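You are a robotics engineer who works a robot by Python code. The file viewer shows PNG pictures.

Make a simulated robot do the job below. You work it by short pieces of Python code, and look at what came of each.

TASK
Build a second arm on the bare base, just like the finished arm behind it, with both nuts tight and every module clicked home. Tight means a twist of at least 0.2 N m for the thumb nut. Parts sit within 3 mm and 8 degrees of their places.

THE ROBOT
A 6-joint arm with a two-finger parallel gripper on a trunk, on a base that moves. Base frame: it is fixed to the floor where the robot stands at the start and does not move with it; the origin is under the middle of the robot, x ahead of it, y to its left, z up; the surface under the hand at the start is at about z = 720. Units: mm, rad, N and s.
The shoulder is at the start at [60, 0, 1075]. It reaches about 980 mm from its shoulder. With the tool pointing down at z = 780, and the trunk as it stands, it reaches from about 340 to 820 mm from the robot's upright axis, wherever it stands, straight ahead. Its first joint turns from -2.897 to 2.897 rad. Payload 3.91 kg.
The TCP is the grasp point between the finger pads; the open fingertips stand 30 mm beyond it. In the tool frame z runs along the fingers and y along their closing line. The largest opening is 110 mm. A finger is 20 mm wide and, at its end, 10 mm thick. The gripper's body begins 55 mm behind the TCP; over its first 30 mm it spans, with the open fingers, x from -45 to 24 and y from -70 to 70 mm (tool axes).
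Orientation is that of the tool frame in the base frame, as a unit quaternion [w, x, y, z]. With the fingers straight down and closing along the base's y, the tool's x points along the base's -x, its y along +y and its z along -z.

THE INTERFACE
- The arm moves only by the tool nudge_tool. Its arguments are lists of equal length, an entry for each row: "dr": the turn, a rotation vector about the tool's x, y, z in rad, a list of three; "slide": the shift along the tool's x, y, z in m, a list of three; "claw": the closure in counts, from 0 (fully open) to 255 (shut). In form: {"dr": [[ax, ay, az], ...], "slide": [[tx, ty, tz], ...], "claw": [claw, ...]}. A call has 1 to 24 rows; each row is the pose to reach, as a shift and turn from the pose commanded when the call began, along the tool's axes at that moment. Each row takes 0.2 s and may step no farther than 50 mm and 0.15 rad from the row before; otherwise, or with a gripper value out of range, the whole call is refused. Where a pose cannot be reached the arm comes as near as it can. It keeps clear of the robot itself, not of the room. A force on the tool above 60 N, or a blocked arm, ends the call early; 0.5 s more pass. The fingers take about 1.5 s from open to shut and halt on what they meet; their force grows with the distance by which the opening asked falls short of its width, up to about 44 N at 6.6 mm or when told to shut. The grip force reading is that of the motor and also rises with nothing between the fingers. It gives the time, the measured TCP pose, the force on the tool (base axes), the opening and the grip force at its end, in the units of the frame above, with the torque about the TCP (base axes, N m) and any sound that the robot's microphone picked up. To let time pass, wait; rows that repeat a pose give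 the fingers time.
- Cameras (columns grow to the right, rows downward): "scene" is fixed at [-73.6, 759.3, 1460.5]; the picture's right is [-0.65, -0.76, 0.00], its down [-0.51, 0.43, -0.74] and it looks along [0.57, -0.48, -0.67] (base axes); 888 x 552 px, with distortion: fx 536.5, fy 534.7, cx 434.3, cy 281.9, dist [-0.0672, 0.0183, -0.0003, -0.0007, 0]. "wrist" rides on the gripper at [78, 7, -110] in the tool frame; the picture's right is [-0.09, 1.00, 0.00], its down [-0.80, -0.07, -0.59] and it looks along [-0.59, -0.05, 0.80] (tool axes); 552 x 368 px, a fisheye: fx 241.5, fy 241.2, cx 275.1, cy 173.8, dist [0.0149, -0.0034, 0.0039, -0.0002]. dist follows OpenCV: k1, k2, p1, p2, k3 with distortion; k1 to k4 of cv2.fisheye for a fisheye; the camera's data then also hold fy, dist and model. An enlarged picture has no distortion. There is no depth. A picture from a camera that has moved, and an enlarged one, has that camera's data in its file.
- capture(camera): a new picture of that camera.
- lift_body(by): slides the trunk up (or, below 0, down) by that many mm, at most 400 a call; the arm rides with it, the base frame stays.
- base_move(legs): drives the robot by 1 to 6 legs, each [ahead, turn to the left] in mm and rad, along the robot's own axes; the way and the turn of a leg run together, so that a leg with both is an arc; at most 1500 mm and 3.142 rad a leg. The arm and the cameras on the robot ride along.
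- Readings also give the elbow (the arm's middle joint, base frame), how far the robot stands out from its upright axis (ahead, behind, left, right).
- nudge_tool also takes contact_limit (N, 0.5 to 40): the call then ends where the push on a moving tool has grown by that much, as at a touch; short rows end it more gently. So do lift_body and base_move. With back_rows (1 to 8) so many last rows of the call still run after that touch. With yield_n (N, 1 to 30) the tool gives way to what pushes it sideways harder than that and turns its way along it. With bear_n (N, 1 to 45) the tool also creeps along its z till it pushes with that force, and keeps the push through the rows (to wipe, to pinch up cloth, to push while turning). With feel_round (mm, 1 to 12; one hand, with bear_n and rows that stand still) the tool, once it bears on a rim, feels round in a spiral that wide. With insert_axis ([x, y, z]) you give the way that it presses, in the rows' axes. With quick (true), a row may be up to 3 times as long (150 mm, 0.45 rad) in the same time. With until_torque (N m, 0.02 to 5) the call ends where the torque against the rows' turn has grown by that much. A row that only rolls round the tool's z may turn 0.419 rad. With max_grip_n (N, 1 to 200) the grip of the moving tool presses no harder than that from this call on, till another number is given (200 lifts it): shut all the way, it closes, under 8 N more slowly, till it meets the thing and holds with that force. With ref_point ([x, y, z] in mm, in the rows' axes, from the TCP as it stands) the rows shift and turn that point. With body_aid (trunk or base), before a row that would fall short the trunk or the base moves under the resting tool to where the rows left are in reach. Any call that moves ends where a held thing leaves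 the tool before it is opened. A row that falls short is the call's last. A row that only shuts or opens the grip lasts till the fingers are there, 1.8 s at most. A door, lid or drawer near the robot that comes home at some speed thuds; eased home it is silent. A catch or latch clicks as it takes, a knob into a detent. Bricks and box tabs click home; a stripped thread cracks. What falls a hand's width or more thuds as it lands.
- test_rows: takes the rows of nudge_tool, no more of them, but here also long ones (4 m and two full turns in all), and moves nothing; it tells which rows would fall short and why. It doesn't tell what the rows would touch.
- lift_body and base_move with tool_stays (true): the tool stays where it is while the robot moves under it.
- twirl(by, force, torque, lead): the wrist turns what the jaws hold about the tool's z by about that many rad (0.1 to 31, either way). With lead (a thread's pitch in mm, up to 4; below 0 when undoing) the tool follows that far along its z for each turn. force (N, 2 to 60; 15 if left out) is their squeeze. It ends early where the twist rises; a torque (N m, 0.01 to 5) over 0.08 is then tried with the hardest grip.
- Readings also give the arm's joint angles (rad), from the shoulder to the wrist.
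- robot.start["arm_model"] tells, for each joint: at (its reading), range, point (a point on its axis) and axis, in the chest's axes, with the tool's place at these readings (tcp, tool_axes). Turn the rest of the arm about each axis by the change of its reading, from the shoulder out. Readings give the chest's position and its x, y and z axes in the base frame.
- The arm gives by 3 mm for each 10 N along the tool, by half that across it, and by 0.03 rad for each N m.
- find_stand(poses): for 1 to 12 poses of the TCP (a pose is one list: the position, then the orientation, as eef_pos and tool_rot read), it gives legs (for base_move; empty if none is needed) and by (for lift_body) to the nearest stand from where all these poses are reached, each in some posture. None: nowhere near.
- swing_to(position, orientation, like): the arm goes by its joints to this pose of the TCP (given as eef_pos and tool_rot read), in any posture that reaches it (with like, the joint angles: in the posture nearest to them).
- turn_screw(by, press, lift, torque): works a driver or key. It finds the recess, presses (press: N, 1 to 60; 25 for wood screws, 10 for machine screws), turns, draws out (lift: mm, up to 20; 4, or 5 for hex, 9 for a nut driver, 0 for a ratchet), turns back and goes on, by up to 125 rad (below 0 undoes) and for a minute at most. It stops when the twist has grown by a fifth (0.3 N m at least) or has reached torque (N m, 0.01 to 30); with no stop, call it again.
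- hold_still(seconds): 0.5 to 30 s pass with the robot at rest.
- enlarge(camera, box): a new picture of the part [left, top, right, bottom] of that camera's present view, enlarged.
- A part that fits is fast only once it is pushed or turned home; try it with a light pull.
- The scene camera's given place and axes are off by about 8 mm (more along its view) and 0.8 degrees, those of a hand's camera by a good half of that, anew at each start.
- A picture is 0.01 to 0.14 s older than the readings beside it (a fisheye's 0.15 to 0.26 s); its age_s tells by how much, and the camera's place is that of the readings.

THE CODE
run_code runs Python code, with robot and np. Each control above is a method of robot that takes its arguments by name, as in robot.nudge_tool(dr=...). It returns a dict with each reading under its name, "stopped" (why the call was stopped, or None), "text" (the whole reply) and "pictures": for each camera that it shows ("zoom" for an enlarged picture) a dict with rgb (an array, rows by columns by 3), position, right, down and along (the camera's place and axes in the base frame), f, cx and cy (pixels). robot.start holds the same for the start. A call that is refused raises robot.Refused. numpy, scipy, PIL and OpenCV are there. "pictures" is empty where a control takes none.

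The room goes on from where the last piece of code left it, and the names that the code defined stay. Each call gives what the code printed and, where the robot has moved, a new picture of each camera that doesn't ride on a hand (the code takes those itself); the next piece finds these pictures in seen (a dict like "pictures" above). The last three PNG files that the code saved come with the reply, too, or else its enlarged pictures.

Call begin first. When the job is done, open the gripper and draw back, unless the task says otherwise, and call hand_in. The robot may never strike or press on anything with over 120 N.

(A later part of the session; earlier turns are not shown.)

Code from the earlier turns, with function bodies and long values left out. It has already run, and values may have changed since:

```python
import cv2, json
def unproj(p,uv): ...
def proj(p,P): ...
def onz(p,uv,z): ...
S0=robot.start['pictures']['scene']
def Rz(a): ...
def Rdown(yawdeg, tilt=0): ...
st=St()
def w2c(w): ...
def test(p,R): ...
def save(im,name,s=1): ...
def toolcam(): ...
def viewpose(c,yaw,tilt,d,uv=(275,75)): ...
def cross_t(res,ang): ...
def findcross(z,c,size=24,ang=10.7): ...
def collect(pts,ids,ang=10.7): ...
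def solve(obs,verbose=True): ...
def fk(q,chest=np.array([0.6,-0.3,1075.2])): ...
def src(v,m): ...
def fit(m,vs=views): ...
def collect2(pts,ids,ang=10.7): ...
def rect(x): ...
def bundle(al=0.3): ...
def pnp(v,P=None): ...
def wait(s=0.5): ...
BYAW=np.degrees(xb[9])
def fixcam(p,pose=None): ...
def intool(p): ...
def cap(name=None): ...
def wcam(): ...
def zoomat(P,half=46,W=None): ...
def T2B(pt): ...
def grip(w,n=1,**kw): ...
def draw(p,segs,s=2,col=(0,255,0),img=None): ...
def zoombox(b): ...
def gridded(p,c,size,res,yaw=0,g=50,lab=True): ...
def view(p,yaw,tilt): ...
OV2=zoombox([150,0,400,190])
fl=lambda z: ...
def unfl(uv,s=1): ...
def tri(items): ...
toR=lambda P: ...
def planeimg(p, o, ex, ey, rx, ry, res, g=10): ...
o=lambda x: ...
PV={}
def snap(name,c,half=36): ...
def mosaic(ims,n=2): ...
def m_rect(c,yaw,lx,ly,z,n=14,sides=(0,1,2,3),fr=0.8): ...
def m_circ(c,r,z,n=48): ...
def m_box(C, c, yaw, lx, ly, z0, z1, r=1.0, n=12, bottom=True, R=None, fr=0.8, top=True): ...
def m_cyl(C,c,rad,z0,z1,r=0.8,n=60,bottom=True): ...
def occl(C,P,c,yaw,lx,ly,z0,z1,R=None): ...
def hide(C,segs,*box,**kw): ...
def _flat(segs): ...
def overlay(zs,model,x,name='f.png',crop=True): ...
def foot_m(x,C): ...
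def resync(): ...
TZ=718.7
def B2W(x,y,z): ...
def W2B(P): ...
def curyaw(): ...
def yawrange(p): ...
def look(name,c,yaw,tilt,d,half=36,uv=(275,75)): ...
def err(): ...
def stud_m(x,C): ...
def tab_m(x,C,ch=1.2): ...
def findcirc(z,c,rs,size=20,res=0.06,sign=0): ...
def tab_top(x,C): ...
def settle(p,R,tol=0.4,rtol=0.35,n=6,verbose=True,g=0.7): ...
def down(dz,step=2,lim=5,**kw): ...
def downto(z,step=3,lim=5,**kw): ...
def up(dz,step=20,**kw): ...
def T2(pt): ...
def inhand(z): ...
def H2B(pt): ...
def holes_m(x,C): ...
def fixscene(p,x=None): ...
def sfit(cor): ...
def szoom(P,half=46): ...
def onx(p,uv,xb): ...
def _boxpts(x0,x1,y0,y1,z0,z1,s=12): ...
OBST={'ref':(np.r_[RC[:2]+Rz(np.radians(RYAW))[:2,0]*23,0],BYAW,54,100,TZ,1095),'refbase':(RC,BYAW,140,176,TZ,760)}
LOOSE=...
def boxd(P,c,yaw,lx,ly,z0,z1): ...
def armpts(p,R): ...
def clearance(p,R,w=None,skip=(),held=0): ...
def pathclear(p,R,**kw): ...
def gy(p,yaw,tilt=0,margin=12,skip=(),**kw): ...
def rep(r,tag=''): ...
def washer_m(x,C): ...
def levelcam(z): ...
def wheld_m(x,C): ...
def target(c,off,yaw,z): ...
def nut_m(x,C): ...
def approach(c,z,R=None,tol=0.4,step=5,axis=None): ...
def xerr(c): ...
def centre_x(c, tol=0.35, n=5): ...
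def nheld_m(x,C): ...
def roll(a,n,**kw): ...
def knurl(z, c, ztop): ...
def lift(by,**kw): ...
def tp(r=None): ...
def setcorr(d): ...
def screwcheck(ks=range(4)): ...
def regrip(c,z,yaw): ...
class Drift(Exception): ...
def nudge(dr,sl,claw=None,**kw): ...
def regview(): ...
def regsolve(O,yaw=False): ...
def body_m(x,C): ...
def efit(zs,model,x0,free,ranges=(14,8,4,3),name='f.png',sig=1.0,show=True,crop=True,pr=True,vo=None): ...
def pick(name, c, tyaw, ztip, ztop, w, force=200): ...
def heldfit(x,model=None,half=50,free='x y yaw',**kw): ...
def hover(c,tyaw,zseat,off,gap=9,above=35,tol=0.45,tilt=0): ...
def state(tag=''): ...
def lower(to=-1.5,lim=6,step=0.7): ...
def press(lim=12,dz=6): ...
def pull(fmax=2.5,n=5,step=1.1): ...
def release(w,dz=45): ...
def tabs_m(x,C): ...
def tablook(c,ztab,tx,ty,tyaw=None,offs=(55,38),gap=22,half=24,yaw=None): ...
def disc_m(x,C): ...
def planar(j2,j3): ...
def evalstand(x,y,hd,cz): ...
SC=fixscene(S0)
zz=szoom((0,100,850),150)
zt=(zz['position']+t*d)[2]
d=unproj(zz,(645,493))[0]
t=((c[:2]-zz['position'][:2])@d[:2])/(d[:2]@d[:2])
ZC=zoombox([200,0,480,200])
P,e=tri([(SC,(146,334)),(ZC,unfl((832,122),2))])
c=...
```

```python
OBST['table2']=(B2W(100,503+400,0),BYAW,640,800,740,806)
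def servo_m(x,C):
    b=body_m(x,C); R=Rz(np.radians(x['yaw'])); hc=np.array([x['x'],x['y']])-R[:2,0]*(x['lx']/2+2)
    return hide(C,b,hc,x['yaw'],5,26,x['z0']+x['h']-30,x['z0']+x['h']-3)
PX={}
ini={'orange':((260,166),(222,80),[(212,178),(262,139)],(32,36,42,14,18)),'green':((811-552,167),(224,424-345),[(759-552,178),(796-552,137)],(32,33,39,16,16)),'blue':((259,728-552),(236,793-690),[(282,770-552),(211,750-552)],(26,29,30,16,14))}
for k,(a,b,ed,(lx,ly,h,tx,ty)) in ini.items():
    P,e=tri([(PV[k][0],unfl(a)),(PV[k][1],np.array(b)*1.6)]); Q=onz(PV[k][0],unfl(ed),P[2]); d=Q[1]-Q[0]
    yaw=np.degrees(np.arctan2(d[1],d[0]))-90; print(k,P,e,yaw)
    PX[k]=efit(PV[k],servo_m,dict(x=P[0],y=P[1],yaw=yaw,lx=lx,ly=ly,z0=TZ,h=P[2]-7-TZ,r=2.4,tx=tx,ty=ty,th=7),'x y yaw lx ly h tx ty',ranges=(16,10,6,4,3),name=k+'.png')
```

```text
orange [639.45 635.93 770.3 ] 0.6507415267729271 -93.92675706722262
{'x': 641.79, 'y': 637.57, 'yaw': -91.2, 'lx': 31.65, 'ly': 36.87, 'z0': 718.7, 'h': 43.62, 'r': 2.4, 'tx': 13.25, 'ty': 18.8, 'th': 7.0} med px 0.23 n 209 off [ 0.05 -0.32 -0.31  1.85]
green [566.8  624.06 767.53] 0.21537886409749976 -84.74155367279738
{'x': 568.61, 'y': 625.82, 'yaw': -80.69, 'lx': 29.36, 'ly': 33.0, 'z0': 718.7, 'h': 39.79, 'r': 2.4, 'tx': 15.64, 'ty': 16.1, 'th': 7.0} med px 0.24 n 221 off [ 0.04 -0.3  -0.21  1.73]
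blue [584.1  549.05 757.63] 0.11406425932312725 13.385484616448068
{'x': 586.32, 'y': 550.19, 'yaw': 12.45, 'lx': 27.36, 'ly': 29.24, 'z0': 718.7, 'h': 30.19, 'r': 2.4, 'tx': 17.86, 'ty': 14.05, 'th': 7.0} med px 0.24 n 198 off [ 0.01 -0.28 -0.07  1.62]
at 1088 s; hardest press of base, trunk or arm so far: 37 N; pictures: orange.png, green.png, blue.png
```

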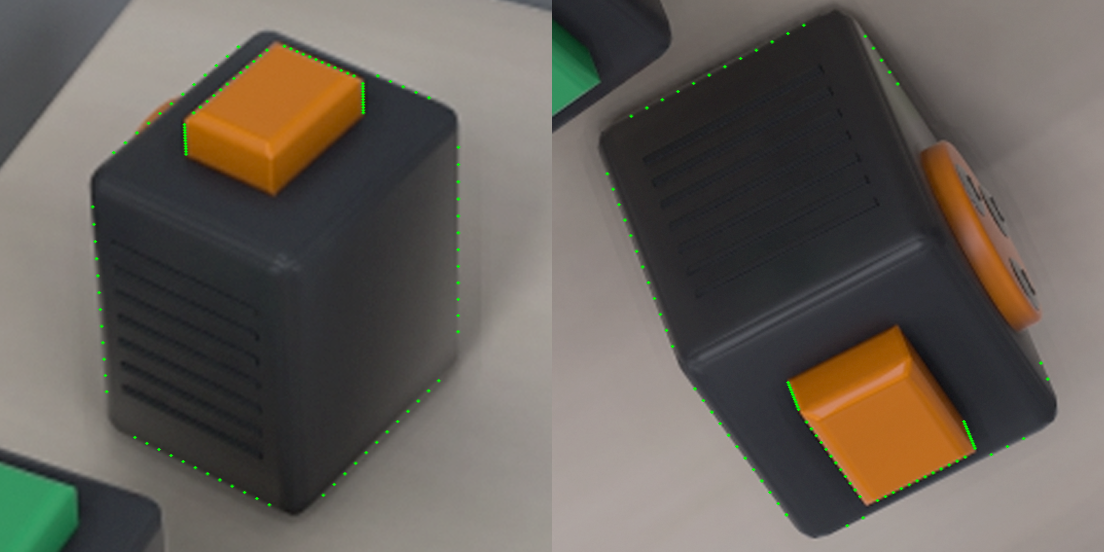

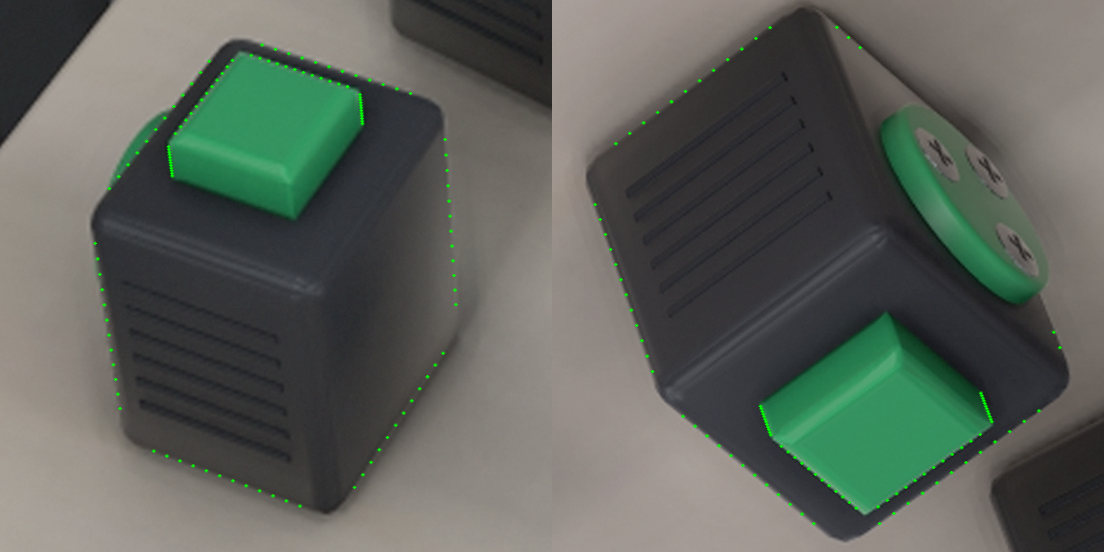

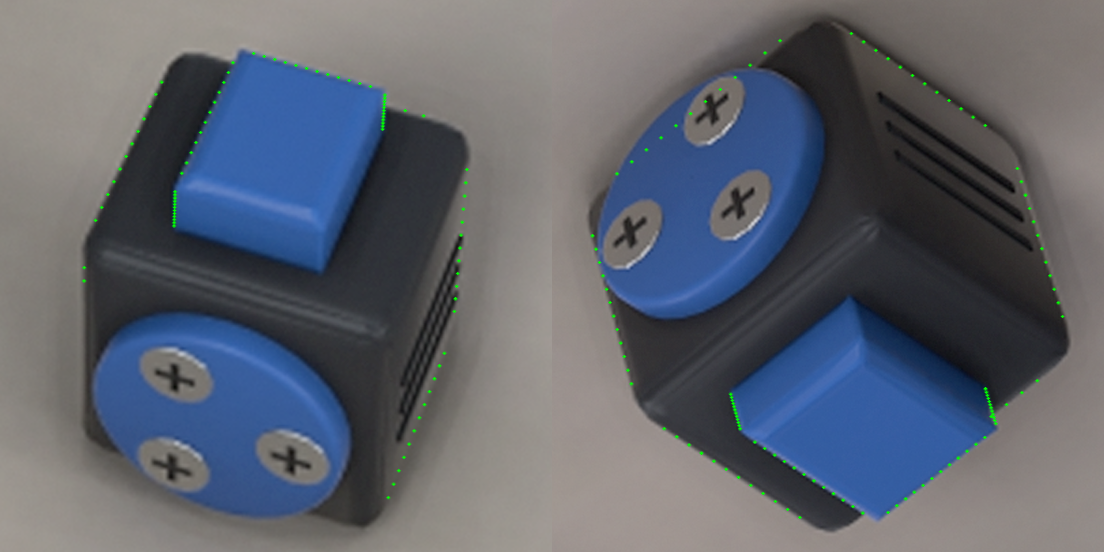

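```python
for k in('orange','green','blue'): LOOSE[k]=(PX[k]['x'],PX[k]['y'],LOOSE[k][2],LOOSE[k][3]+3)
gy((200,450,1020),75,0); wait(0.6); cap('w.png')
```

```text
goto t1090 p [ 201.53  449.33 1018.81] yaw 74.95 z [ 0.22 -0.11] F [0.4, 0.3, 0.7] T [-0.01, 0.0, 0.03] w 61.8 g 0.1 stop
at 1091 s; hardest press of base, trunk or arm so far: 37 N; pictures: scene, w.png
```

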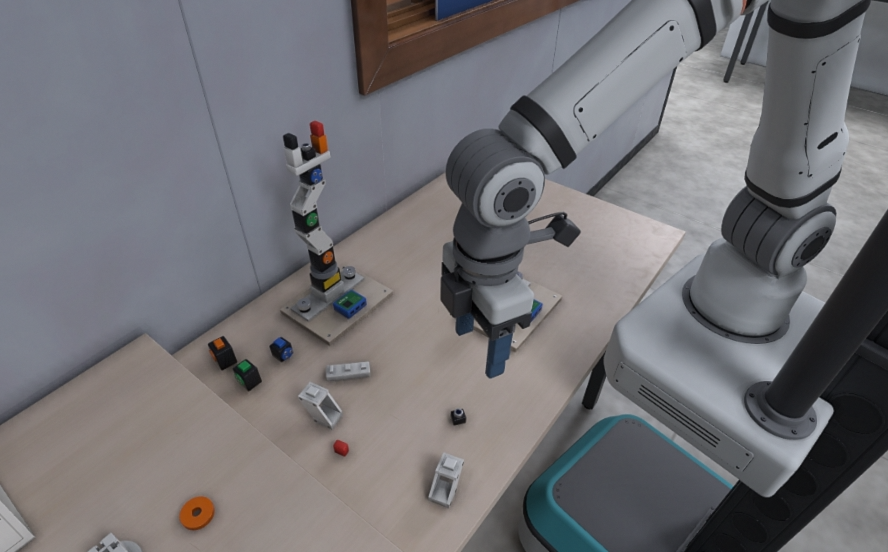

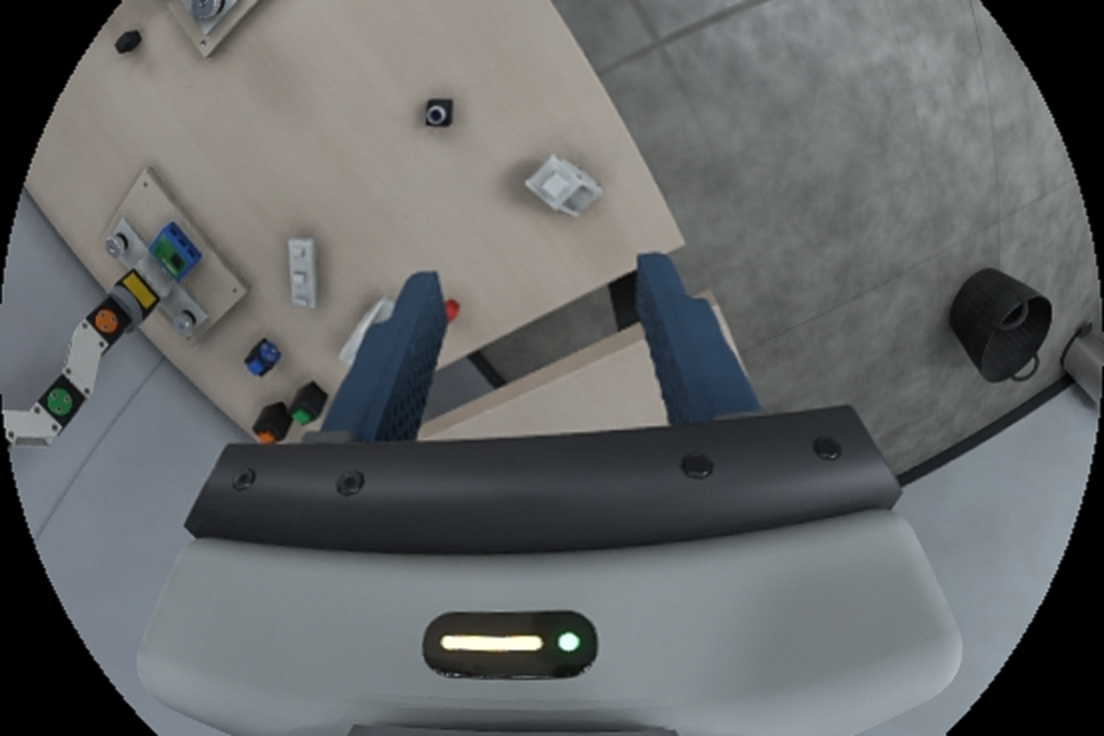

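```python
gy((420,150,1020),20,0,quiet=True); gy((340,-260,1020),-30,0,quiet=True)
def drive(legs):
    r=robot.base_move(legs=legs); st.last=r; print(r['stopped'],[l for l in r['text'].split('\n') if l.startswith(('robot x','chest','heard','hardest','stops'))]); wait(0.6); resync(); return r
drive([[0,1.571]]); 
drive([[150,0]])
drive([[0,-0.87]]); rep(st.last)
```

```text
None ['robot x, y, heading: [11.7, 4.7, 1.588]', 'chest position: [10.9, 3.0, 1043.4]', 'chest axes: [[-0.0196, 0.9998, -0.0004], [-0.9998, -0.0196, 0.0002], [0.0002, 0.0004, 1.0]]', 'hardest press of base, trunk or arm so far: 37 N', 'stops so far: 1']
None ['robot x, y, heading: [6.4, 152.2, 1.594]', 'chest position: [7.0, 154.4, 1044.6]', 'chest axes: [[-0.0223, 0.9997, -0.001], [-0.9998, -0.0223, 0.0], [0.0, 0.001, 1.0]]', 'hardest press of base, trunk or arm so far: 37 N', 'stops so far: 1']
None ['robot x, y, heading: [1.8, 157.6, 0.753]', 'chest position: [3.3, 159.8, 1044.2]', 'chest axes: [[0.7303, 0.6831, -0.0003], [-0.6831, 0.7303, -0.0001], [0.0001, 0.0002, 1.0]]', 'hardest press of base, trunk or arm so far: 37 N', 'stops so far: 1']
 t1108 p [ 431.48  200.16 1023.25] yaw 13.11 z [-0.01  0.24] F [0.1, 0.0, 0.5] T [-0.01, 0.02, -0.01] w 61.8 g 0.1 stop  mean force: [0.25, -0.21, 0.14]
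at 1108 s; hardest press of base, trunk or arm so far: 37 N; pictures: scene
```

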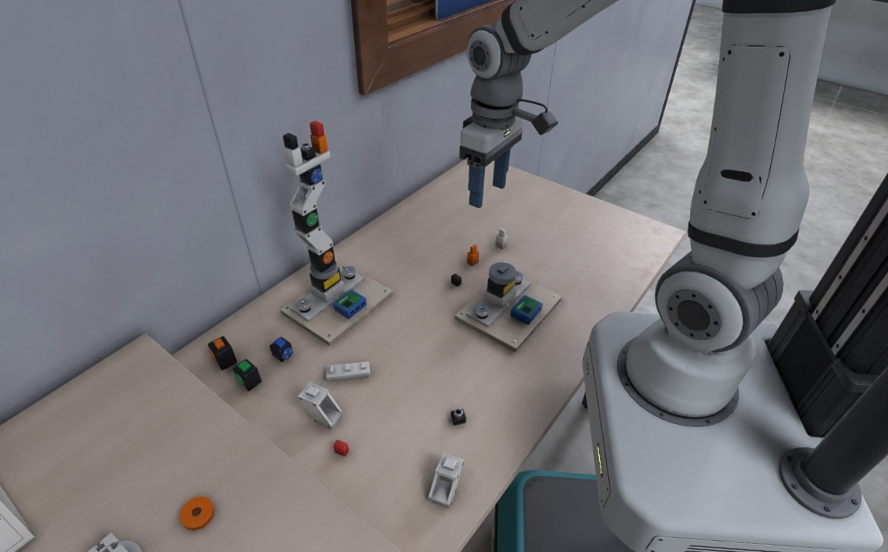

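```python
O=[]
for p,y in[((420,160,900),BYAW),((420,150,880),BYAW+80),((390,140,890),BYAW+140),((400,130,900),BYAW+40),((410,150,880),BYAW-70),((440,150,880),BYAW)]:
    gy(p,y,0,quiet=True); wait(0.6); O+=regview()
regsolve(O,yaw=True); print(st.corr,np.degrees(st.cyaw))
gy((430,420,900),-20,0,quiet=True,claw=w2c(48))
gy((540,600,880),-70,0,quiet=True)
c=(PX['orange']['x'],PX['orange']['y'])
print(clearance(np.r_[c,757],Rdown(-91.2),skip=['orange','table']),clearance(np.r_[c,815],Rdown(-91.2),skip=['orange']),test(np.r_[c,757],Rdown(-91.2)))
gy((c[0]-15,c[1]-25,850),-91.2,0,step=20); wait(0.6); print(st.last['joint angles'])
z=snap('orange',np.r_[c,745],40)
xo=efit([z],servo_m,PX['orange'],'x y yaw',ranges=(25,15,8,5,3))
```

```text
reg [-0.95  1.68 -1.1 ] -0.050488899098872095 rms 0.5145190041830014 22
[ 0.51  1.41 -0.15] -0.05048876831032433
(np.float64(8.044556880811925), 'green') (np.float64(20.682416888245406), 'green') every row is in reach
goto t1137 p [625.62 613.02 848.81] yaw -91.00 z [-0.12  0.1 ] F [-0.1, 0.4, 1.2] T [-0.01, -0.01, 0.0] w 47.9 g 0.1 stop  
[0.134, 1.07, 0.0, 1.009, 0.003, 1.059, 2.204]
{'x': 643.01, 'y': 636.02, 'yaw': -91.37, 'lx': 31.65, 'ly': 36.87, 'z0': 718.7, 'h': 43.62, 'r': 2.4, 'tx': 13.25, 'ty': 18.8, 'th': 7.0} med px 0.44 n 120 off []
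at 1138 s; hardest press of base, trunk or arm so far: 37 N; pictures: scene, f.png
```

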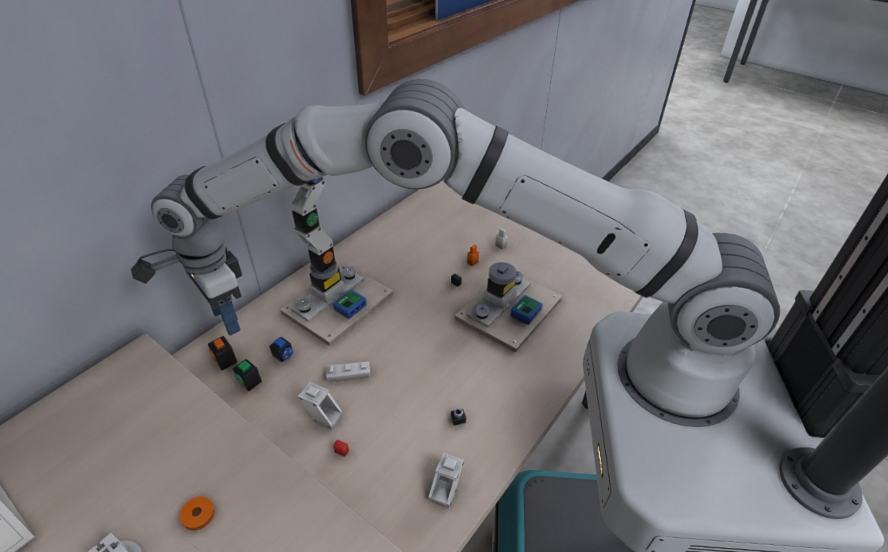

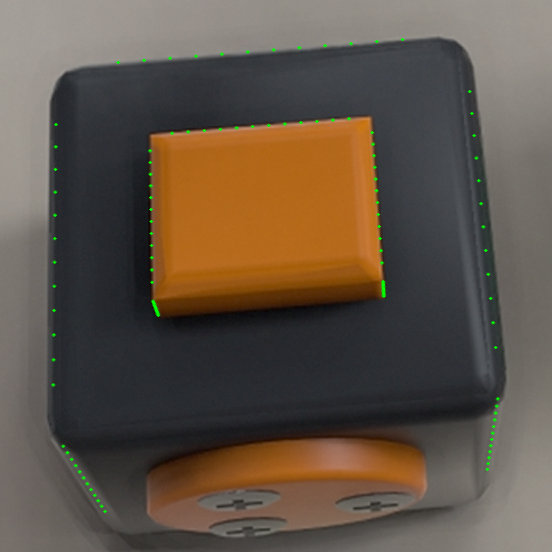

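```python
xo2=efit(PV['orange'],servo_m,dict(PX['orange'],x=642.4,y=636.8,ly=37.6),'x y yaw lx ly h tx ty th',ranges=(12,8,5,3),name='a.png')
xo=efit([z],servo_m,dict(xo2,x=643,y=636),'x y yaw',ranges=(12,8,5,3),show=False)
pick('orange',(xo['x'],xo['y']),xo['yaw'],TZ+13,770,48)
xh=heldfit(xo,servo_m,half=55)
```

```text
{'x': 642.48, 'y': 636.89, 'yaw': -91.26, 'lx': 31.6, 'ly': 37.34, 'z0': 718.7, 'h': 43.16, 'r': 2.4, 'tx': 13.27, 'ty': 18.78, 'th': 7.33} med px 0.24 n 329 off [ 0.53 -1.16  0.17  1.22 -0.56  0.94]
{'x': 643.02, 'y': 635.94, 'yaw': -91.54, 'lx': 31.6, 'ly': 37.34, 'z0': 718.7, 'h': 43.16, 'r': 2.4, 'tx': 13.27, 'ty': 18.78, 'th': 7.33} med px 0.24 n 120 off []
clear at grip (np.float64(9.172584043873478), 'green')
centred 0 [0.03 0.36]
grip t1146 p [643.12 636.32 761.67] yaw -91.46 z [-0.08  0.13] F [-0.2, 0.6, -0.2] T [0.0, -0.01, 0.0] w 37.0 g 43.9 stop  mean force: [-0.32, -0.11, -0.11]
 t1147 p [643.1  636.31 761.59] yaw -91.46 z [-0.08  0.12] F [0.2, -0.6, 0.2] T [0.0, 0.01, -0.01] w 36.9 g 44.1 stop  mean force: [0.44, 0.23, -0.23]
lifted t1150 p [643.4  636.55 813.93] yaw -91.51 z [-0.08  0.13] F [0.2, -1.5, -1.9] T [-0.01, 0.0, 0.01] w 36.9 g 43.5 stop  mean force: [0.19, -0.16, -0.97]
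{'x': 0.77, 'y': -0.1, 'yaw': -1.14, 'lx': 31.6, 'ly': 37.34, 'z0': -42.89, 'h': 43.16, 'r': 2.4, 'tx': 13.27, 'ty': 18.78, 'th': 7.33, 'w': 37.9} med px 0.67 n 108 off []
at 1150 s; hardest press of base, trunk or arm so far: 37 N; pictures: scene, a.png, f.png
```

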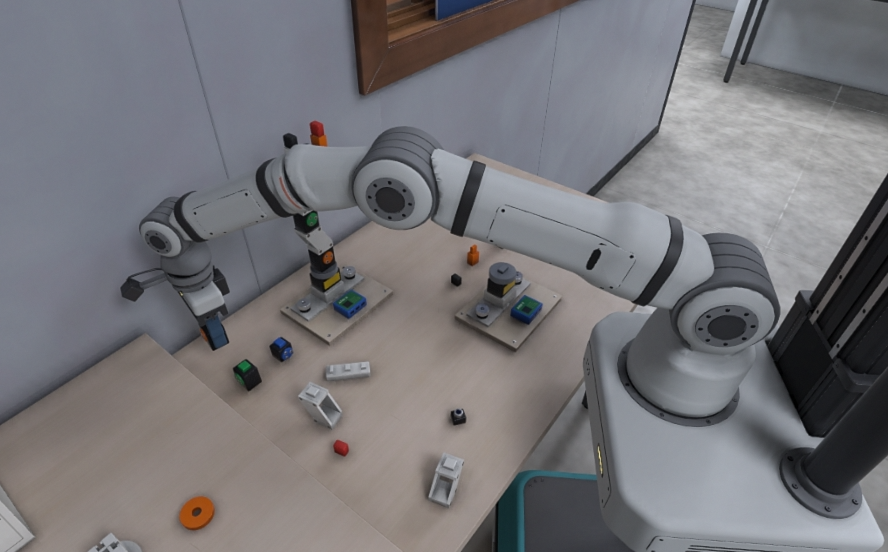

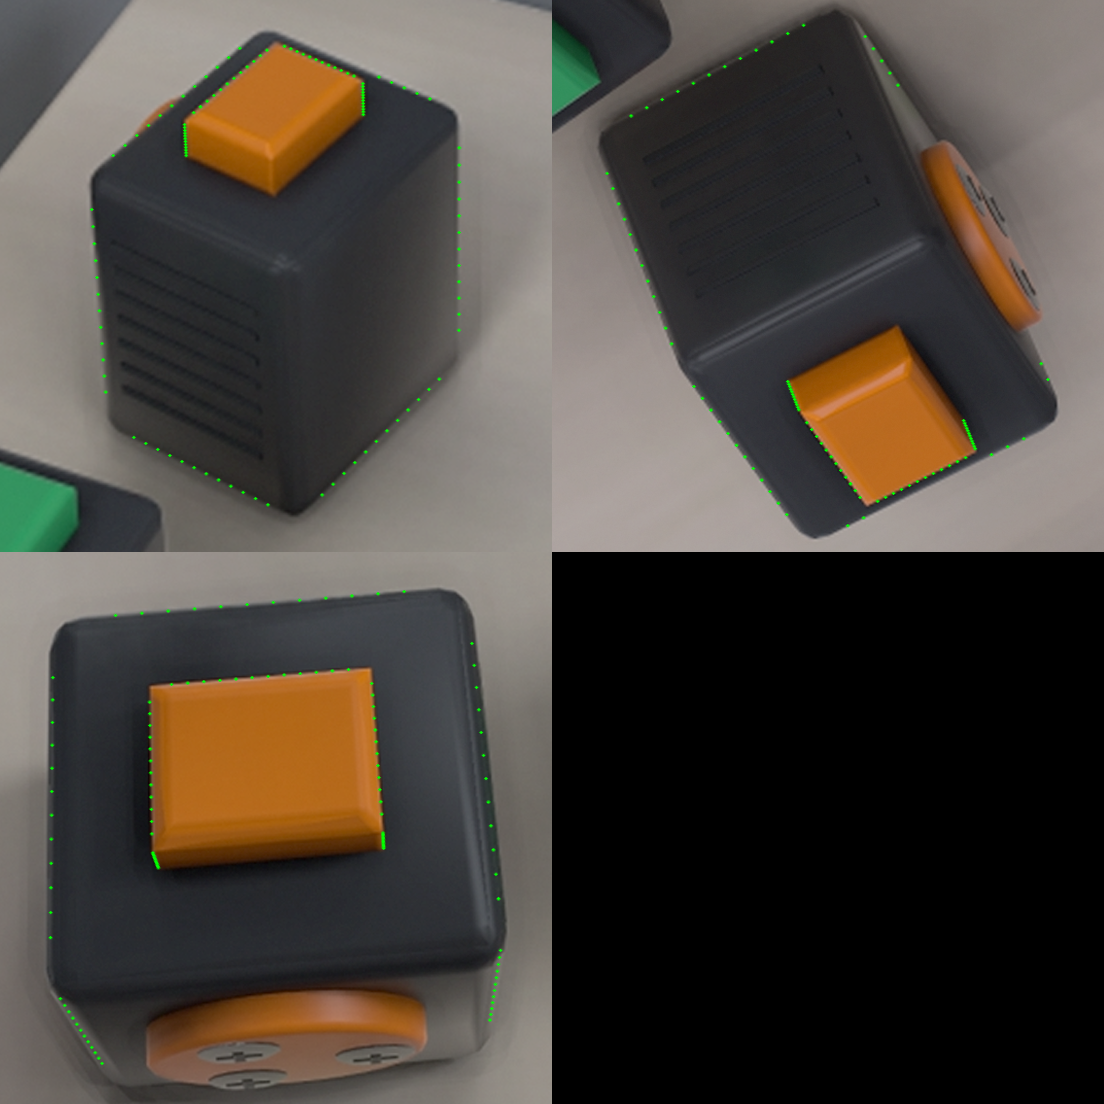

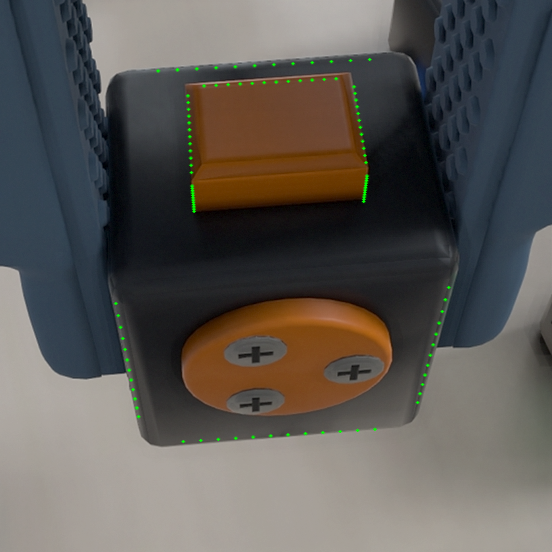

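```python
x2=efit([st.hz],servo_m,dict(xh,yaw=0,z0=xh['z0']+1,x=0.5),'x y yaw z0',ranges=(10,6,4,3),crop=False)
x3=efit([st.hz],servo_m,dict(x2),'x y yaw h th',ranges=(8,6,4,3),crop=False,name='a.png')
```

```text
{'x': -0.22, 'y': 0.15, 'yaw': -0.1, 'lx': 31.6, 'ly': 37.34, 'z0': -40.94, 'h': 43.16, 'r': 2.4, 'tx': 13.27, 'ty': 18.78, 'th': 7.33, 'w': 37.9} med px 0.48 n 110 off []
{'x': -0.23, 'y': 0.15, 'yaw': -0.1, 'lx': 31.6, 'ly': 37.34, 'z0': -40.94, 'h': 43.14, 'r': 2.4, 'tx': 13.27, 'ty': 18.78, 'th': 7.4, 'w': 37.9} med px 0.44 n 110 off []
at 1150 s; hardest press of base, trunk or arm so far: 37 N; pictures: f.png, a.png
```

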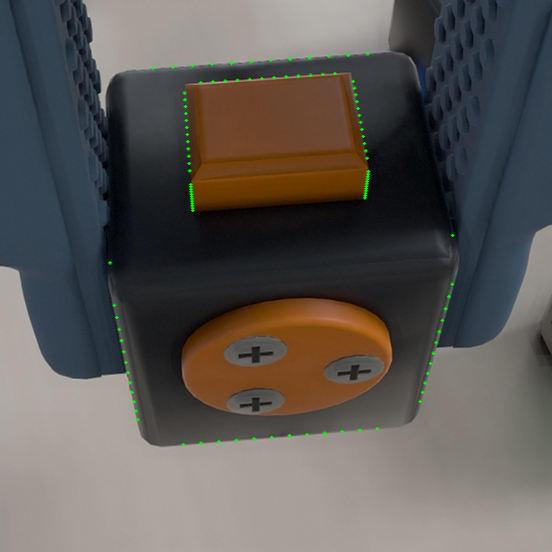

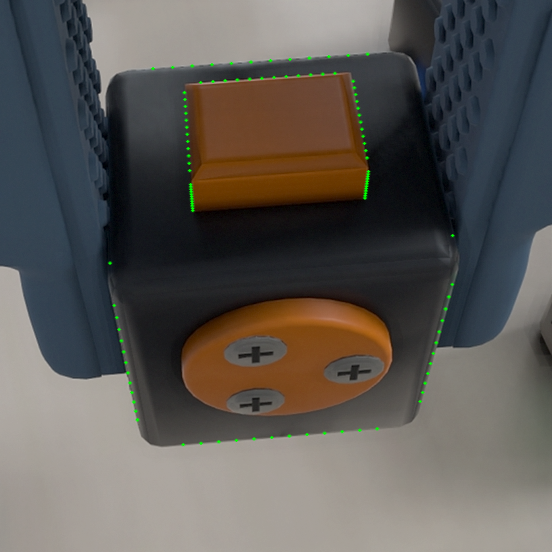

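```python
st.held=41.8
gy((590,615,860),-91.2,0,step=20,quiet=True,margin=8)
gy((450,480,900),-50,0,quiet=True)
gy((430,280,900),0,0,quiet=True)
xt=tablook(B2W(24,-0.3,0),815.2,12,20)
hover((xt['x']-0.3,xt['y']),10.3,808.0,(0,0.1),gap=10,above=15)
lower()
save(szoom(B2W(23,0,815),30)['rgb'],'a.png')
```

```text
{'x': 420.99, 'y': 152.31, 'yaw': 10.24, 'tx': 12.0, 'ty': 20.0, 'z': 815.2} med px 0.23 n 120 off [-0.13  0.14  0.13 -0.14]
tab in board [ 23.72  -0.66 815.2 ]
settled 1 [ 0.09 -0.2  -0.01] [-0.19 -0.18 -0.  ]
goto t1169 p [420.43 152.08 850.4 ] yaw 10.28 z [-0.14  0.09] F [-0.7, -0.2, 0.7] T [-0.06, 0.0, 0.0] w 36.9 g 44.5 stop stopped in row 20: the force on the tool changed by as much as was asked; the commanded po heard: snap
lower off(board axes) [-0.28 -0.07  0.63] dyaw -0.02 F [-0.16, 0.02, 0.56] w 36.9
at 1170 s; hardest press of base, trunk or arm so far: 37 N; pictures: scene, t.png, a.png
```

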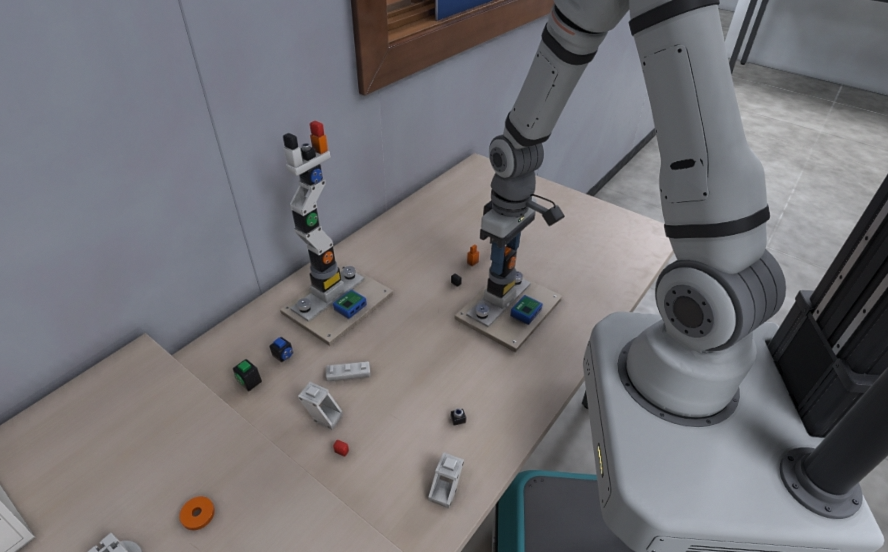

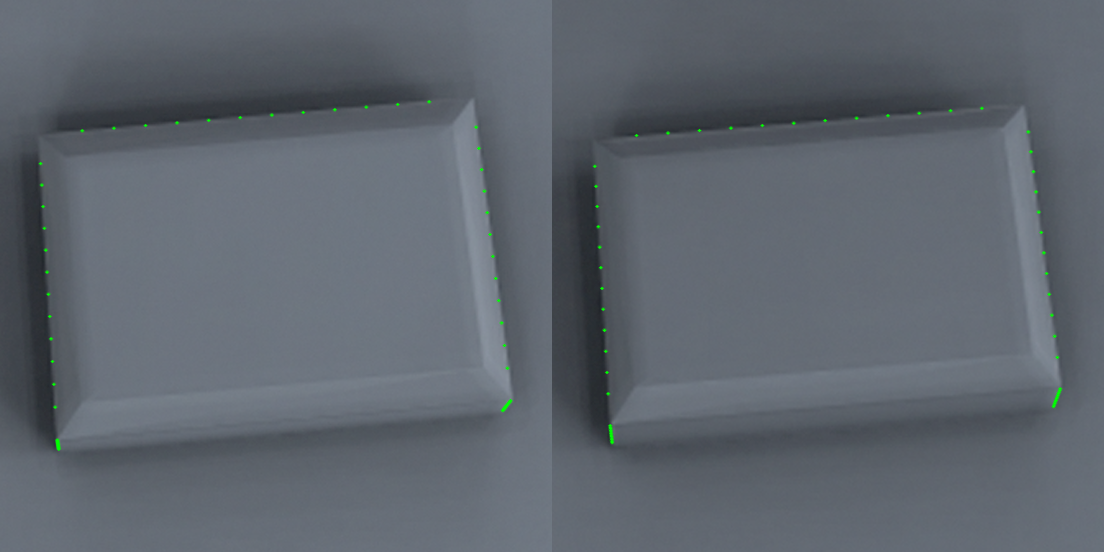

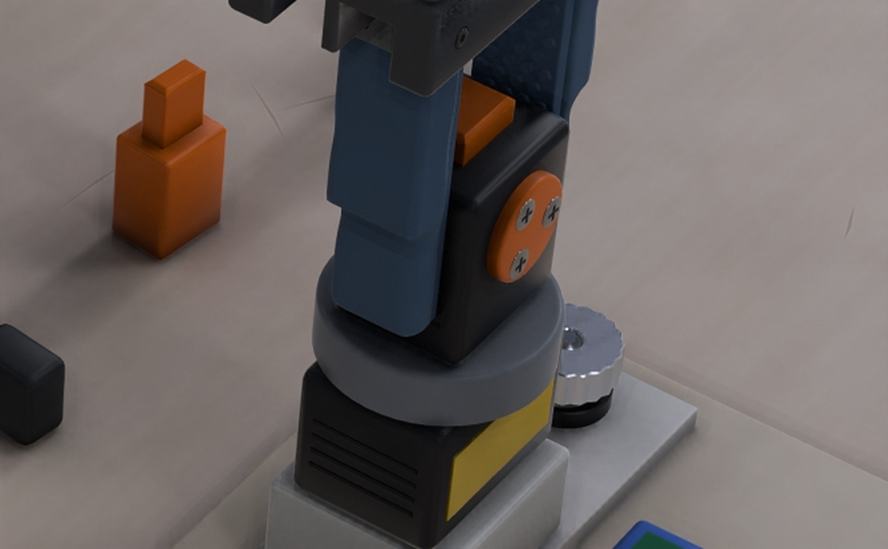

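```python
ok=pull(); print('held fast:',ok); assert ok
release(48,70); st.tower=860
def prism_edges(C,c,yaw,lx,ly,z0,z1,y0,y1,n=10,fr=0.8):
    # box whose bottom is centred at local y0 and top at local y1; gives (P,T,front-facing count,tag)
    R=Rz(np.radians(yaw)); o=np.array([c[0],c[1],0.])
    V=lambda sx,sy,t: R@np.array([sx*lx/2,sy*ly/2+(y1 if t else y0),z1 if t else z0])+o
    nrm={('x',1):R[:,0],('x',-1):-R[:,0],('z',1):np.array([0,0,1.]),('z',-1):np.array([0,0,-1.])}
    ny=np.array([0,z1-z0,-(y1-y0)]); nrm[('y',1)]=R@ny; nrm[('y',-1)]=-R@ny
    E=[]
    for sx in(-1,1):
        for sy in(-1,1): E.append((V(sx,sy,0),V(sx,sy,1),('x',sx),('y',sy),'side'))
    for t in(0,1):
        for s in(-1,1):
            E.append((V(s,-1,t),V(s,1,t),('x',s),('z',2*t-1),'top' if t else 'bot')); E.append((V(-1,s,t),V(1,s,t),('y',s),('z',2*t-1),'top' if t else 'bot'))
    out=[]; tt=np.linspace(.5-fr/2,.5+fr/2,n)[:,None]
    for a,b,f1,f2,tag in E:
        k=int(nrm[f1]@(C-a)>0)+int(nrm[f2]@(C-a)>0); out.append((a+(b-a)*tt,np.tile((b-a)/np.linalg.norm(b-a),(n,1)),k,tag))
    return out
def link_m(x,C):
    c=(x['x'],x['y']); z0=x['z0']; za=z0+12; zb=z0+x['h']-8; z1=z0+x['h']; s=x['s']; R=Rz(np.radians(x['yaw'])); ct=np.array(c)+R[:2,1]*s
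    def hid(segs,bot=True,mid=True,top=True,tab=True):
        if bot: segs=hide(C,segs,c,x['yaw'],x['lx']-.2,x['ly']-.2,z0+.1,za)
        if top: segs=hide(C,segs,ct,x['yaw'],x['lx']-.2,x['ly']-.2,zb,z1-.1)
        if tab: segs=hide(C,segs,ct,x['yaw'],x['tx']+1,x['ty']+1,z1,z1+7.5)
        if mid:
            un=lambda P: P-np.multiply.outer((P[...,2]-za)/(zb-za)*s,R[:,1])
            segs=[(P,T,ok&~occl(un(C),un(P),c,x['yaw'],x['lx']-.2,x['ly']-.2,za,zb)) for P,T,ok in segs]
        return segs
    f=lambda E,keep: [(P,T,np.full(len(P),keep(k,tag))) for P,T,k,tag in E]
    b=hid(f(prism_edges(C,c,x['yaw'],x['lx'],x['ly'],z0,za,0,0),lambda k,t:k==1 and t!='top'),bot=False)
    b+=hid(f(prism_edges(C,c,x['yaw'],x['lx'],x['ly'],za,zb,0,s),lambda k,t:k==1 and t=='side'),mid=False)
    b+=hid(f(prism_edges(C,c,x['yaw'],x['lx'],x['ly'],zb,z1,s,s),lambda k,t:(k==1 and t!='bot') or (k==2 and t=='top')),top=False)
    b+=m_box(C,ct,x['yaw'],x['tx'],x['ty'],z1,z1+5.9,0.0,bottom=False)
    if 'w' in x:
        for sg in(-1,1): b=hide(C,b,(0,sg*(x['w']/2+7)),0,23,16,-31,60)
    return b
gy((420,400,920),20,0,quiet=True,claw=w2c(44))
look('linkA',(418,565,750),20,0,250,48)
cA=(418,565)
for z in PV['linkA']: print(z['position'])
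Pt,e=tri([(PV['linkA'][0],unfl((852-552,690-552))),(PV['linkA'][1],proj(PV['linkA'][1],onz(fixscene(S0),(314,392),783))[0])]); print(Pt,e)
save(mosaic([fl(PV['linkA'][-1]),cv2.resize(PV['linkA'][1]['rgb'][:,168:720],(552,552))]),'a.png')
```

```text
pull off(board axes) [ 0.23 -0.1   0.2 ] dyaw -0.10 F [-1.55, -2.46, -2.52] w 36.9
pull off(board axes) [ 0.46 -0.13  0.84] dyaw -0.10 F [-0.82, -2.58, -8.46] w 36.9
held fast: True
released t1173 p [420.54 152.37 849.98] yaw 10.20 z [-0.33 -0.02] F [0.7, 0.7, -0.5] T [0.0, -0.01, 0.0] w 48.1 g 0.1 stop  mean force: [-0.13, 0.24, -0.16]
[ 346.79  419.96 1061.45]
[ -76.98  761.54 1471.78]
[362.7  553.5  989.09]
[432.53 568.09 782.25] 1.7639506173169042
at 1181 s; hardest press of base, trunk or arm so far: 37 N; pictures: scene, a.png
```

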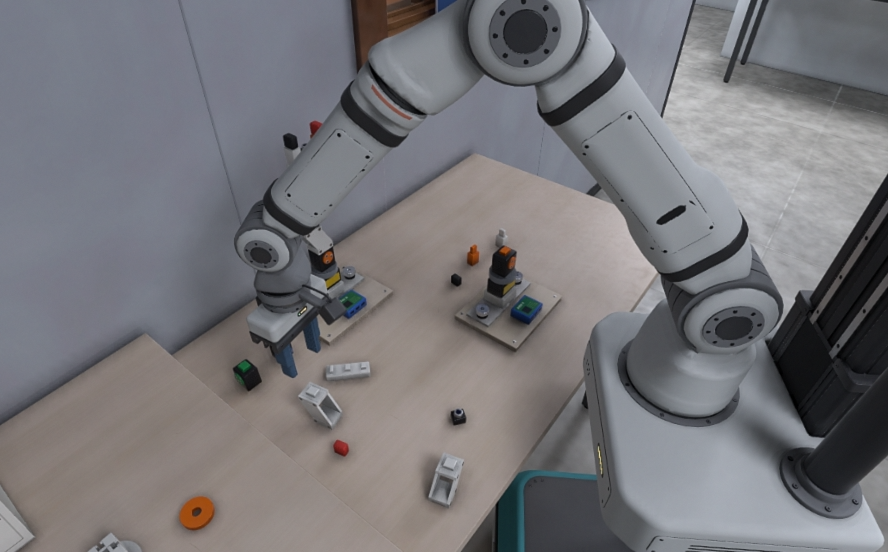

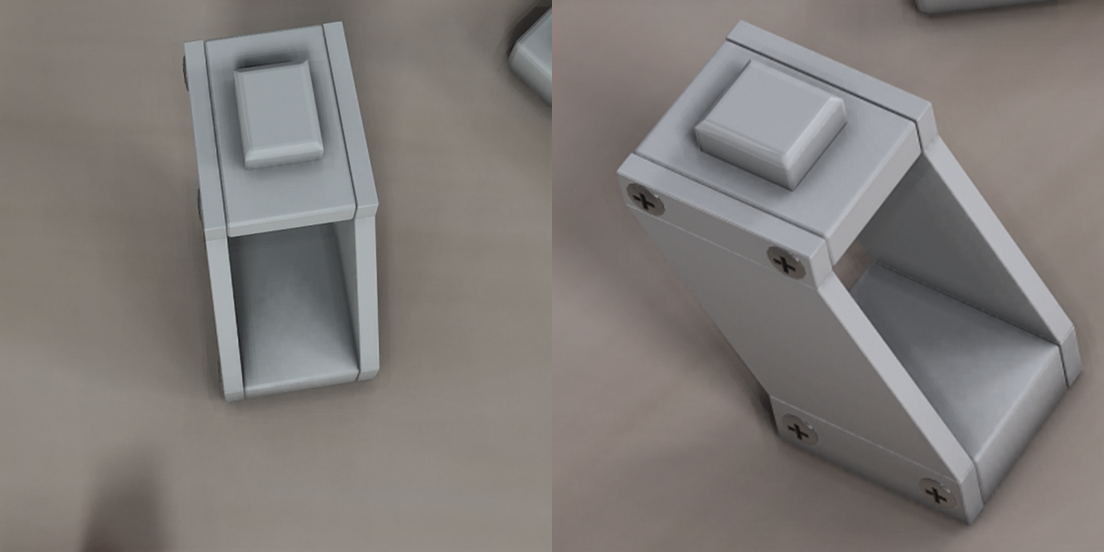

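```python
Pt,e=tri([(PV['linkA'][0],unfl((852-552,690-552))),(PV['linkA'][2],unfl((277,105))),(PV['linkA'][1],(768-552+168,110))]); print(Pt,e)
Q=onz(PV['linkA'][2],unfl([(204,228),(184,42)]),777); d=Q[1]-Q[0]; ya=np.degrees(np.arctan2(d[1],d[0])); print(ya)
u=np.array([np.cos(np.radians(ya)),np.sin(np.radians(ya))]); c=Pt[:2]-20*u
xa=efit(PV['linkA'],link_m,dict(x=c[0],y=c[1],yaw=ya-90,lx=30,ly=35.5,z0=TZ,h=58,s=20,tx=14,ty=18),'x y yaw lx ly h s tx ty',ranges=(16,10,6,4,3))
```

```text
[433.92 568.21 783.96] 0.5166388105657693
22.654528050002792
{'x': 415.69, 'y': 560.88, 'yaw': -67.19, 'lx': 31.85, 'ly': 35.58, 'z0': 718.7, 'h': 58.21, 's': 19.82, 'tx': 14.33, 'ty': 16.69} med px 0.25 n 493 off [-0.01 -0.72  0.19  0.61 -0.02  0.61]
at 1181 s; hardest press of base, trunk or arm so far: 37 N; pictures: f.png
```

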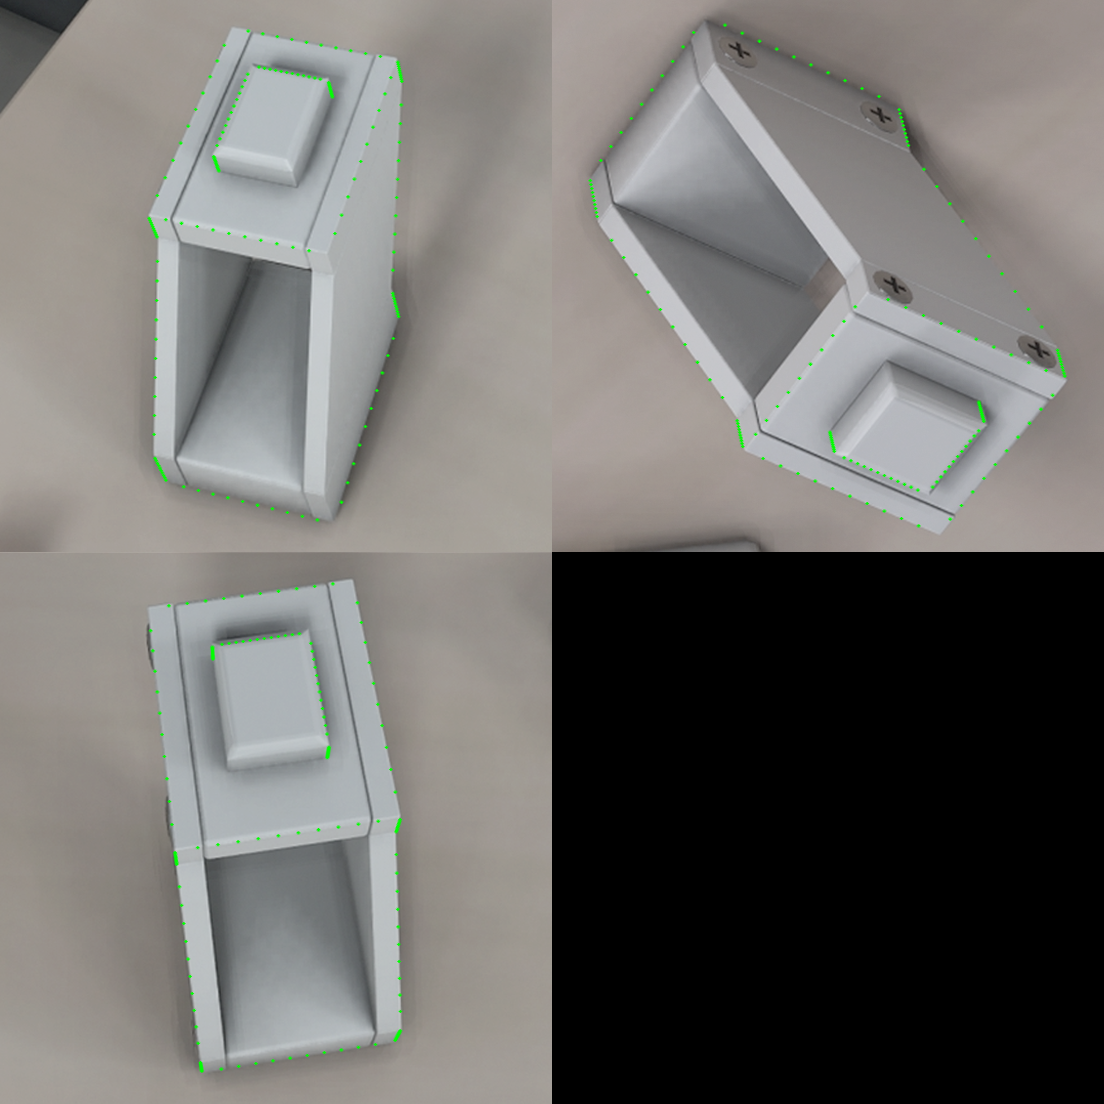

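```python
pick('linkA',(415.7,560.3),xa['yaw']+90,TZ+5,785,44)
xh=heldfit(xa,link_m,half=70,free='x y yaw z0',yaw=-90)
```

```text
clear at grip (np.float64(19.320621276689153), 'palm')
centred 1 [ 0.12 -0.63]
grip t1193 p [415.2  560.69 753.62] yaw 22.71 z [ 0.26 -0.08] F [0.3, 0.4, -0.2] T [-0.01, -0.02, 0.01] w 31.4 g 44.0 stop  mean force: [-0.22, -0.04, 0.26]
 t1193 p [415.2  560.69 753.62] yaw 22.71 z [ 0.26 -0.08] F [0.2, -1.0, 0.3] T [-0.01, 0.02, 0.0] w 31.4 g 43.8 stop  mean force: [0.14, -0.31, 0.29]
lifted t1197 p [415.33 560.73 807.48] yaw 22.81 z [ 0.32 -0.05] F [0.1, -0.8, -1.0] T [0.02, -0.02, -0.01] w 31.4 g 43.4 stop  mean force: [-0.51, -0.38, -0.49]
{'x': 0.95, 'y': -0.06, 'yaw': -89.96, 'lx': 31.85, 'ly': 35.58, 'z0': -33.98, 'h': 58.21, 's': 19.82, 'tx': 14.33, 'ty': 16.69, 'w': 32.4} med px 0.23 n 46 off []
at 1197 s; hardest press of base, trunk or arm so far: 37 N; pictures: scene, f.png
```

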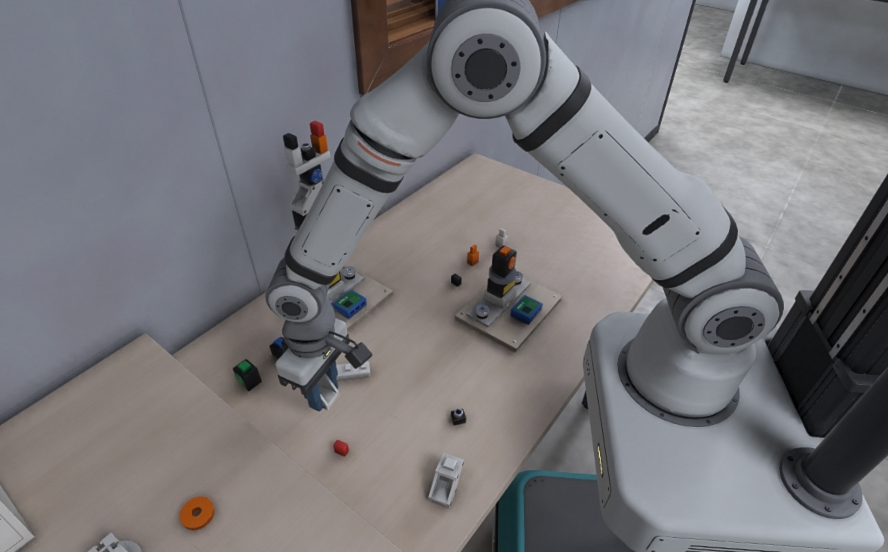

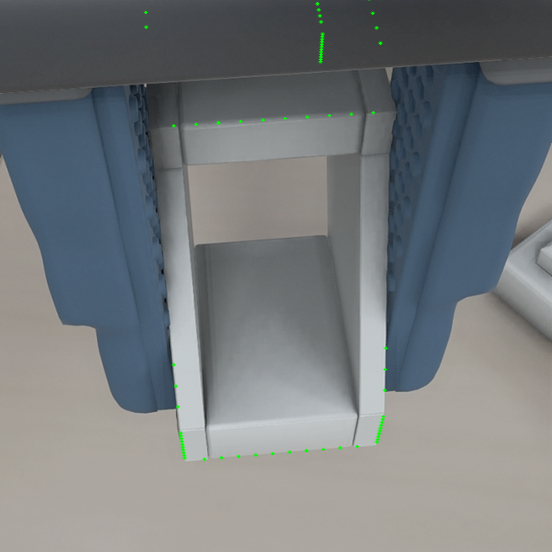

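```python
def linkh_m(x,C):
    b=[(P,T,ok&(P[:,2]<x['z0']+x['h']+.1)&(P[:,0]<12)) for P,T,ok in link_m(x,C)]
    b+=m_rect((x['x'],x['y']),x['yaw'],20,x['ly'],x['z0']+12,sides=(1,3))
    return b
xh=efit([st.hz],linkh_m,xh,'x y yaw z0',ranges=(8,5,3),crop=False)
st.held=-xh['z0']
gy((420,480,900),50,0,quiet=True); gy((420,300,930),BYAW+90,0,quiet=True)
xt=tablook(B2W(23.6,-0.7,0),859.2,13.3,18.8,tyaw=BYAW+90)
```

```text
{'x': 1.1, 'y': -0.16, 'yaw': -90.35, 'lx': 31.85, 'ly': 35.58, 'z0': -34.28, 'h': 58.21, 's': 19.82, 'tx': 14.33, 'ty': 16.69, 'w': 32.4} med px 0.25 n 74 off []
{'x': 420.77, 'y': 152.2, 'yaw': 9.89, 'tx': 13.3, 'ty': 18.8, 'z': 859.2} med px 0.25 n 96 off [-0.32  0.01  0.33 -0.01]
tab in board [ 23.48  -0.71 859.2 ]
at 1204 s; hardest press of base, trunk or arm so far: 37 N; pictures: scene, f.png, t.png
```

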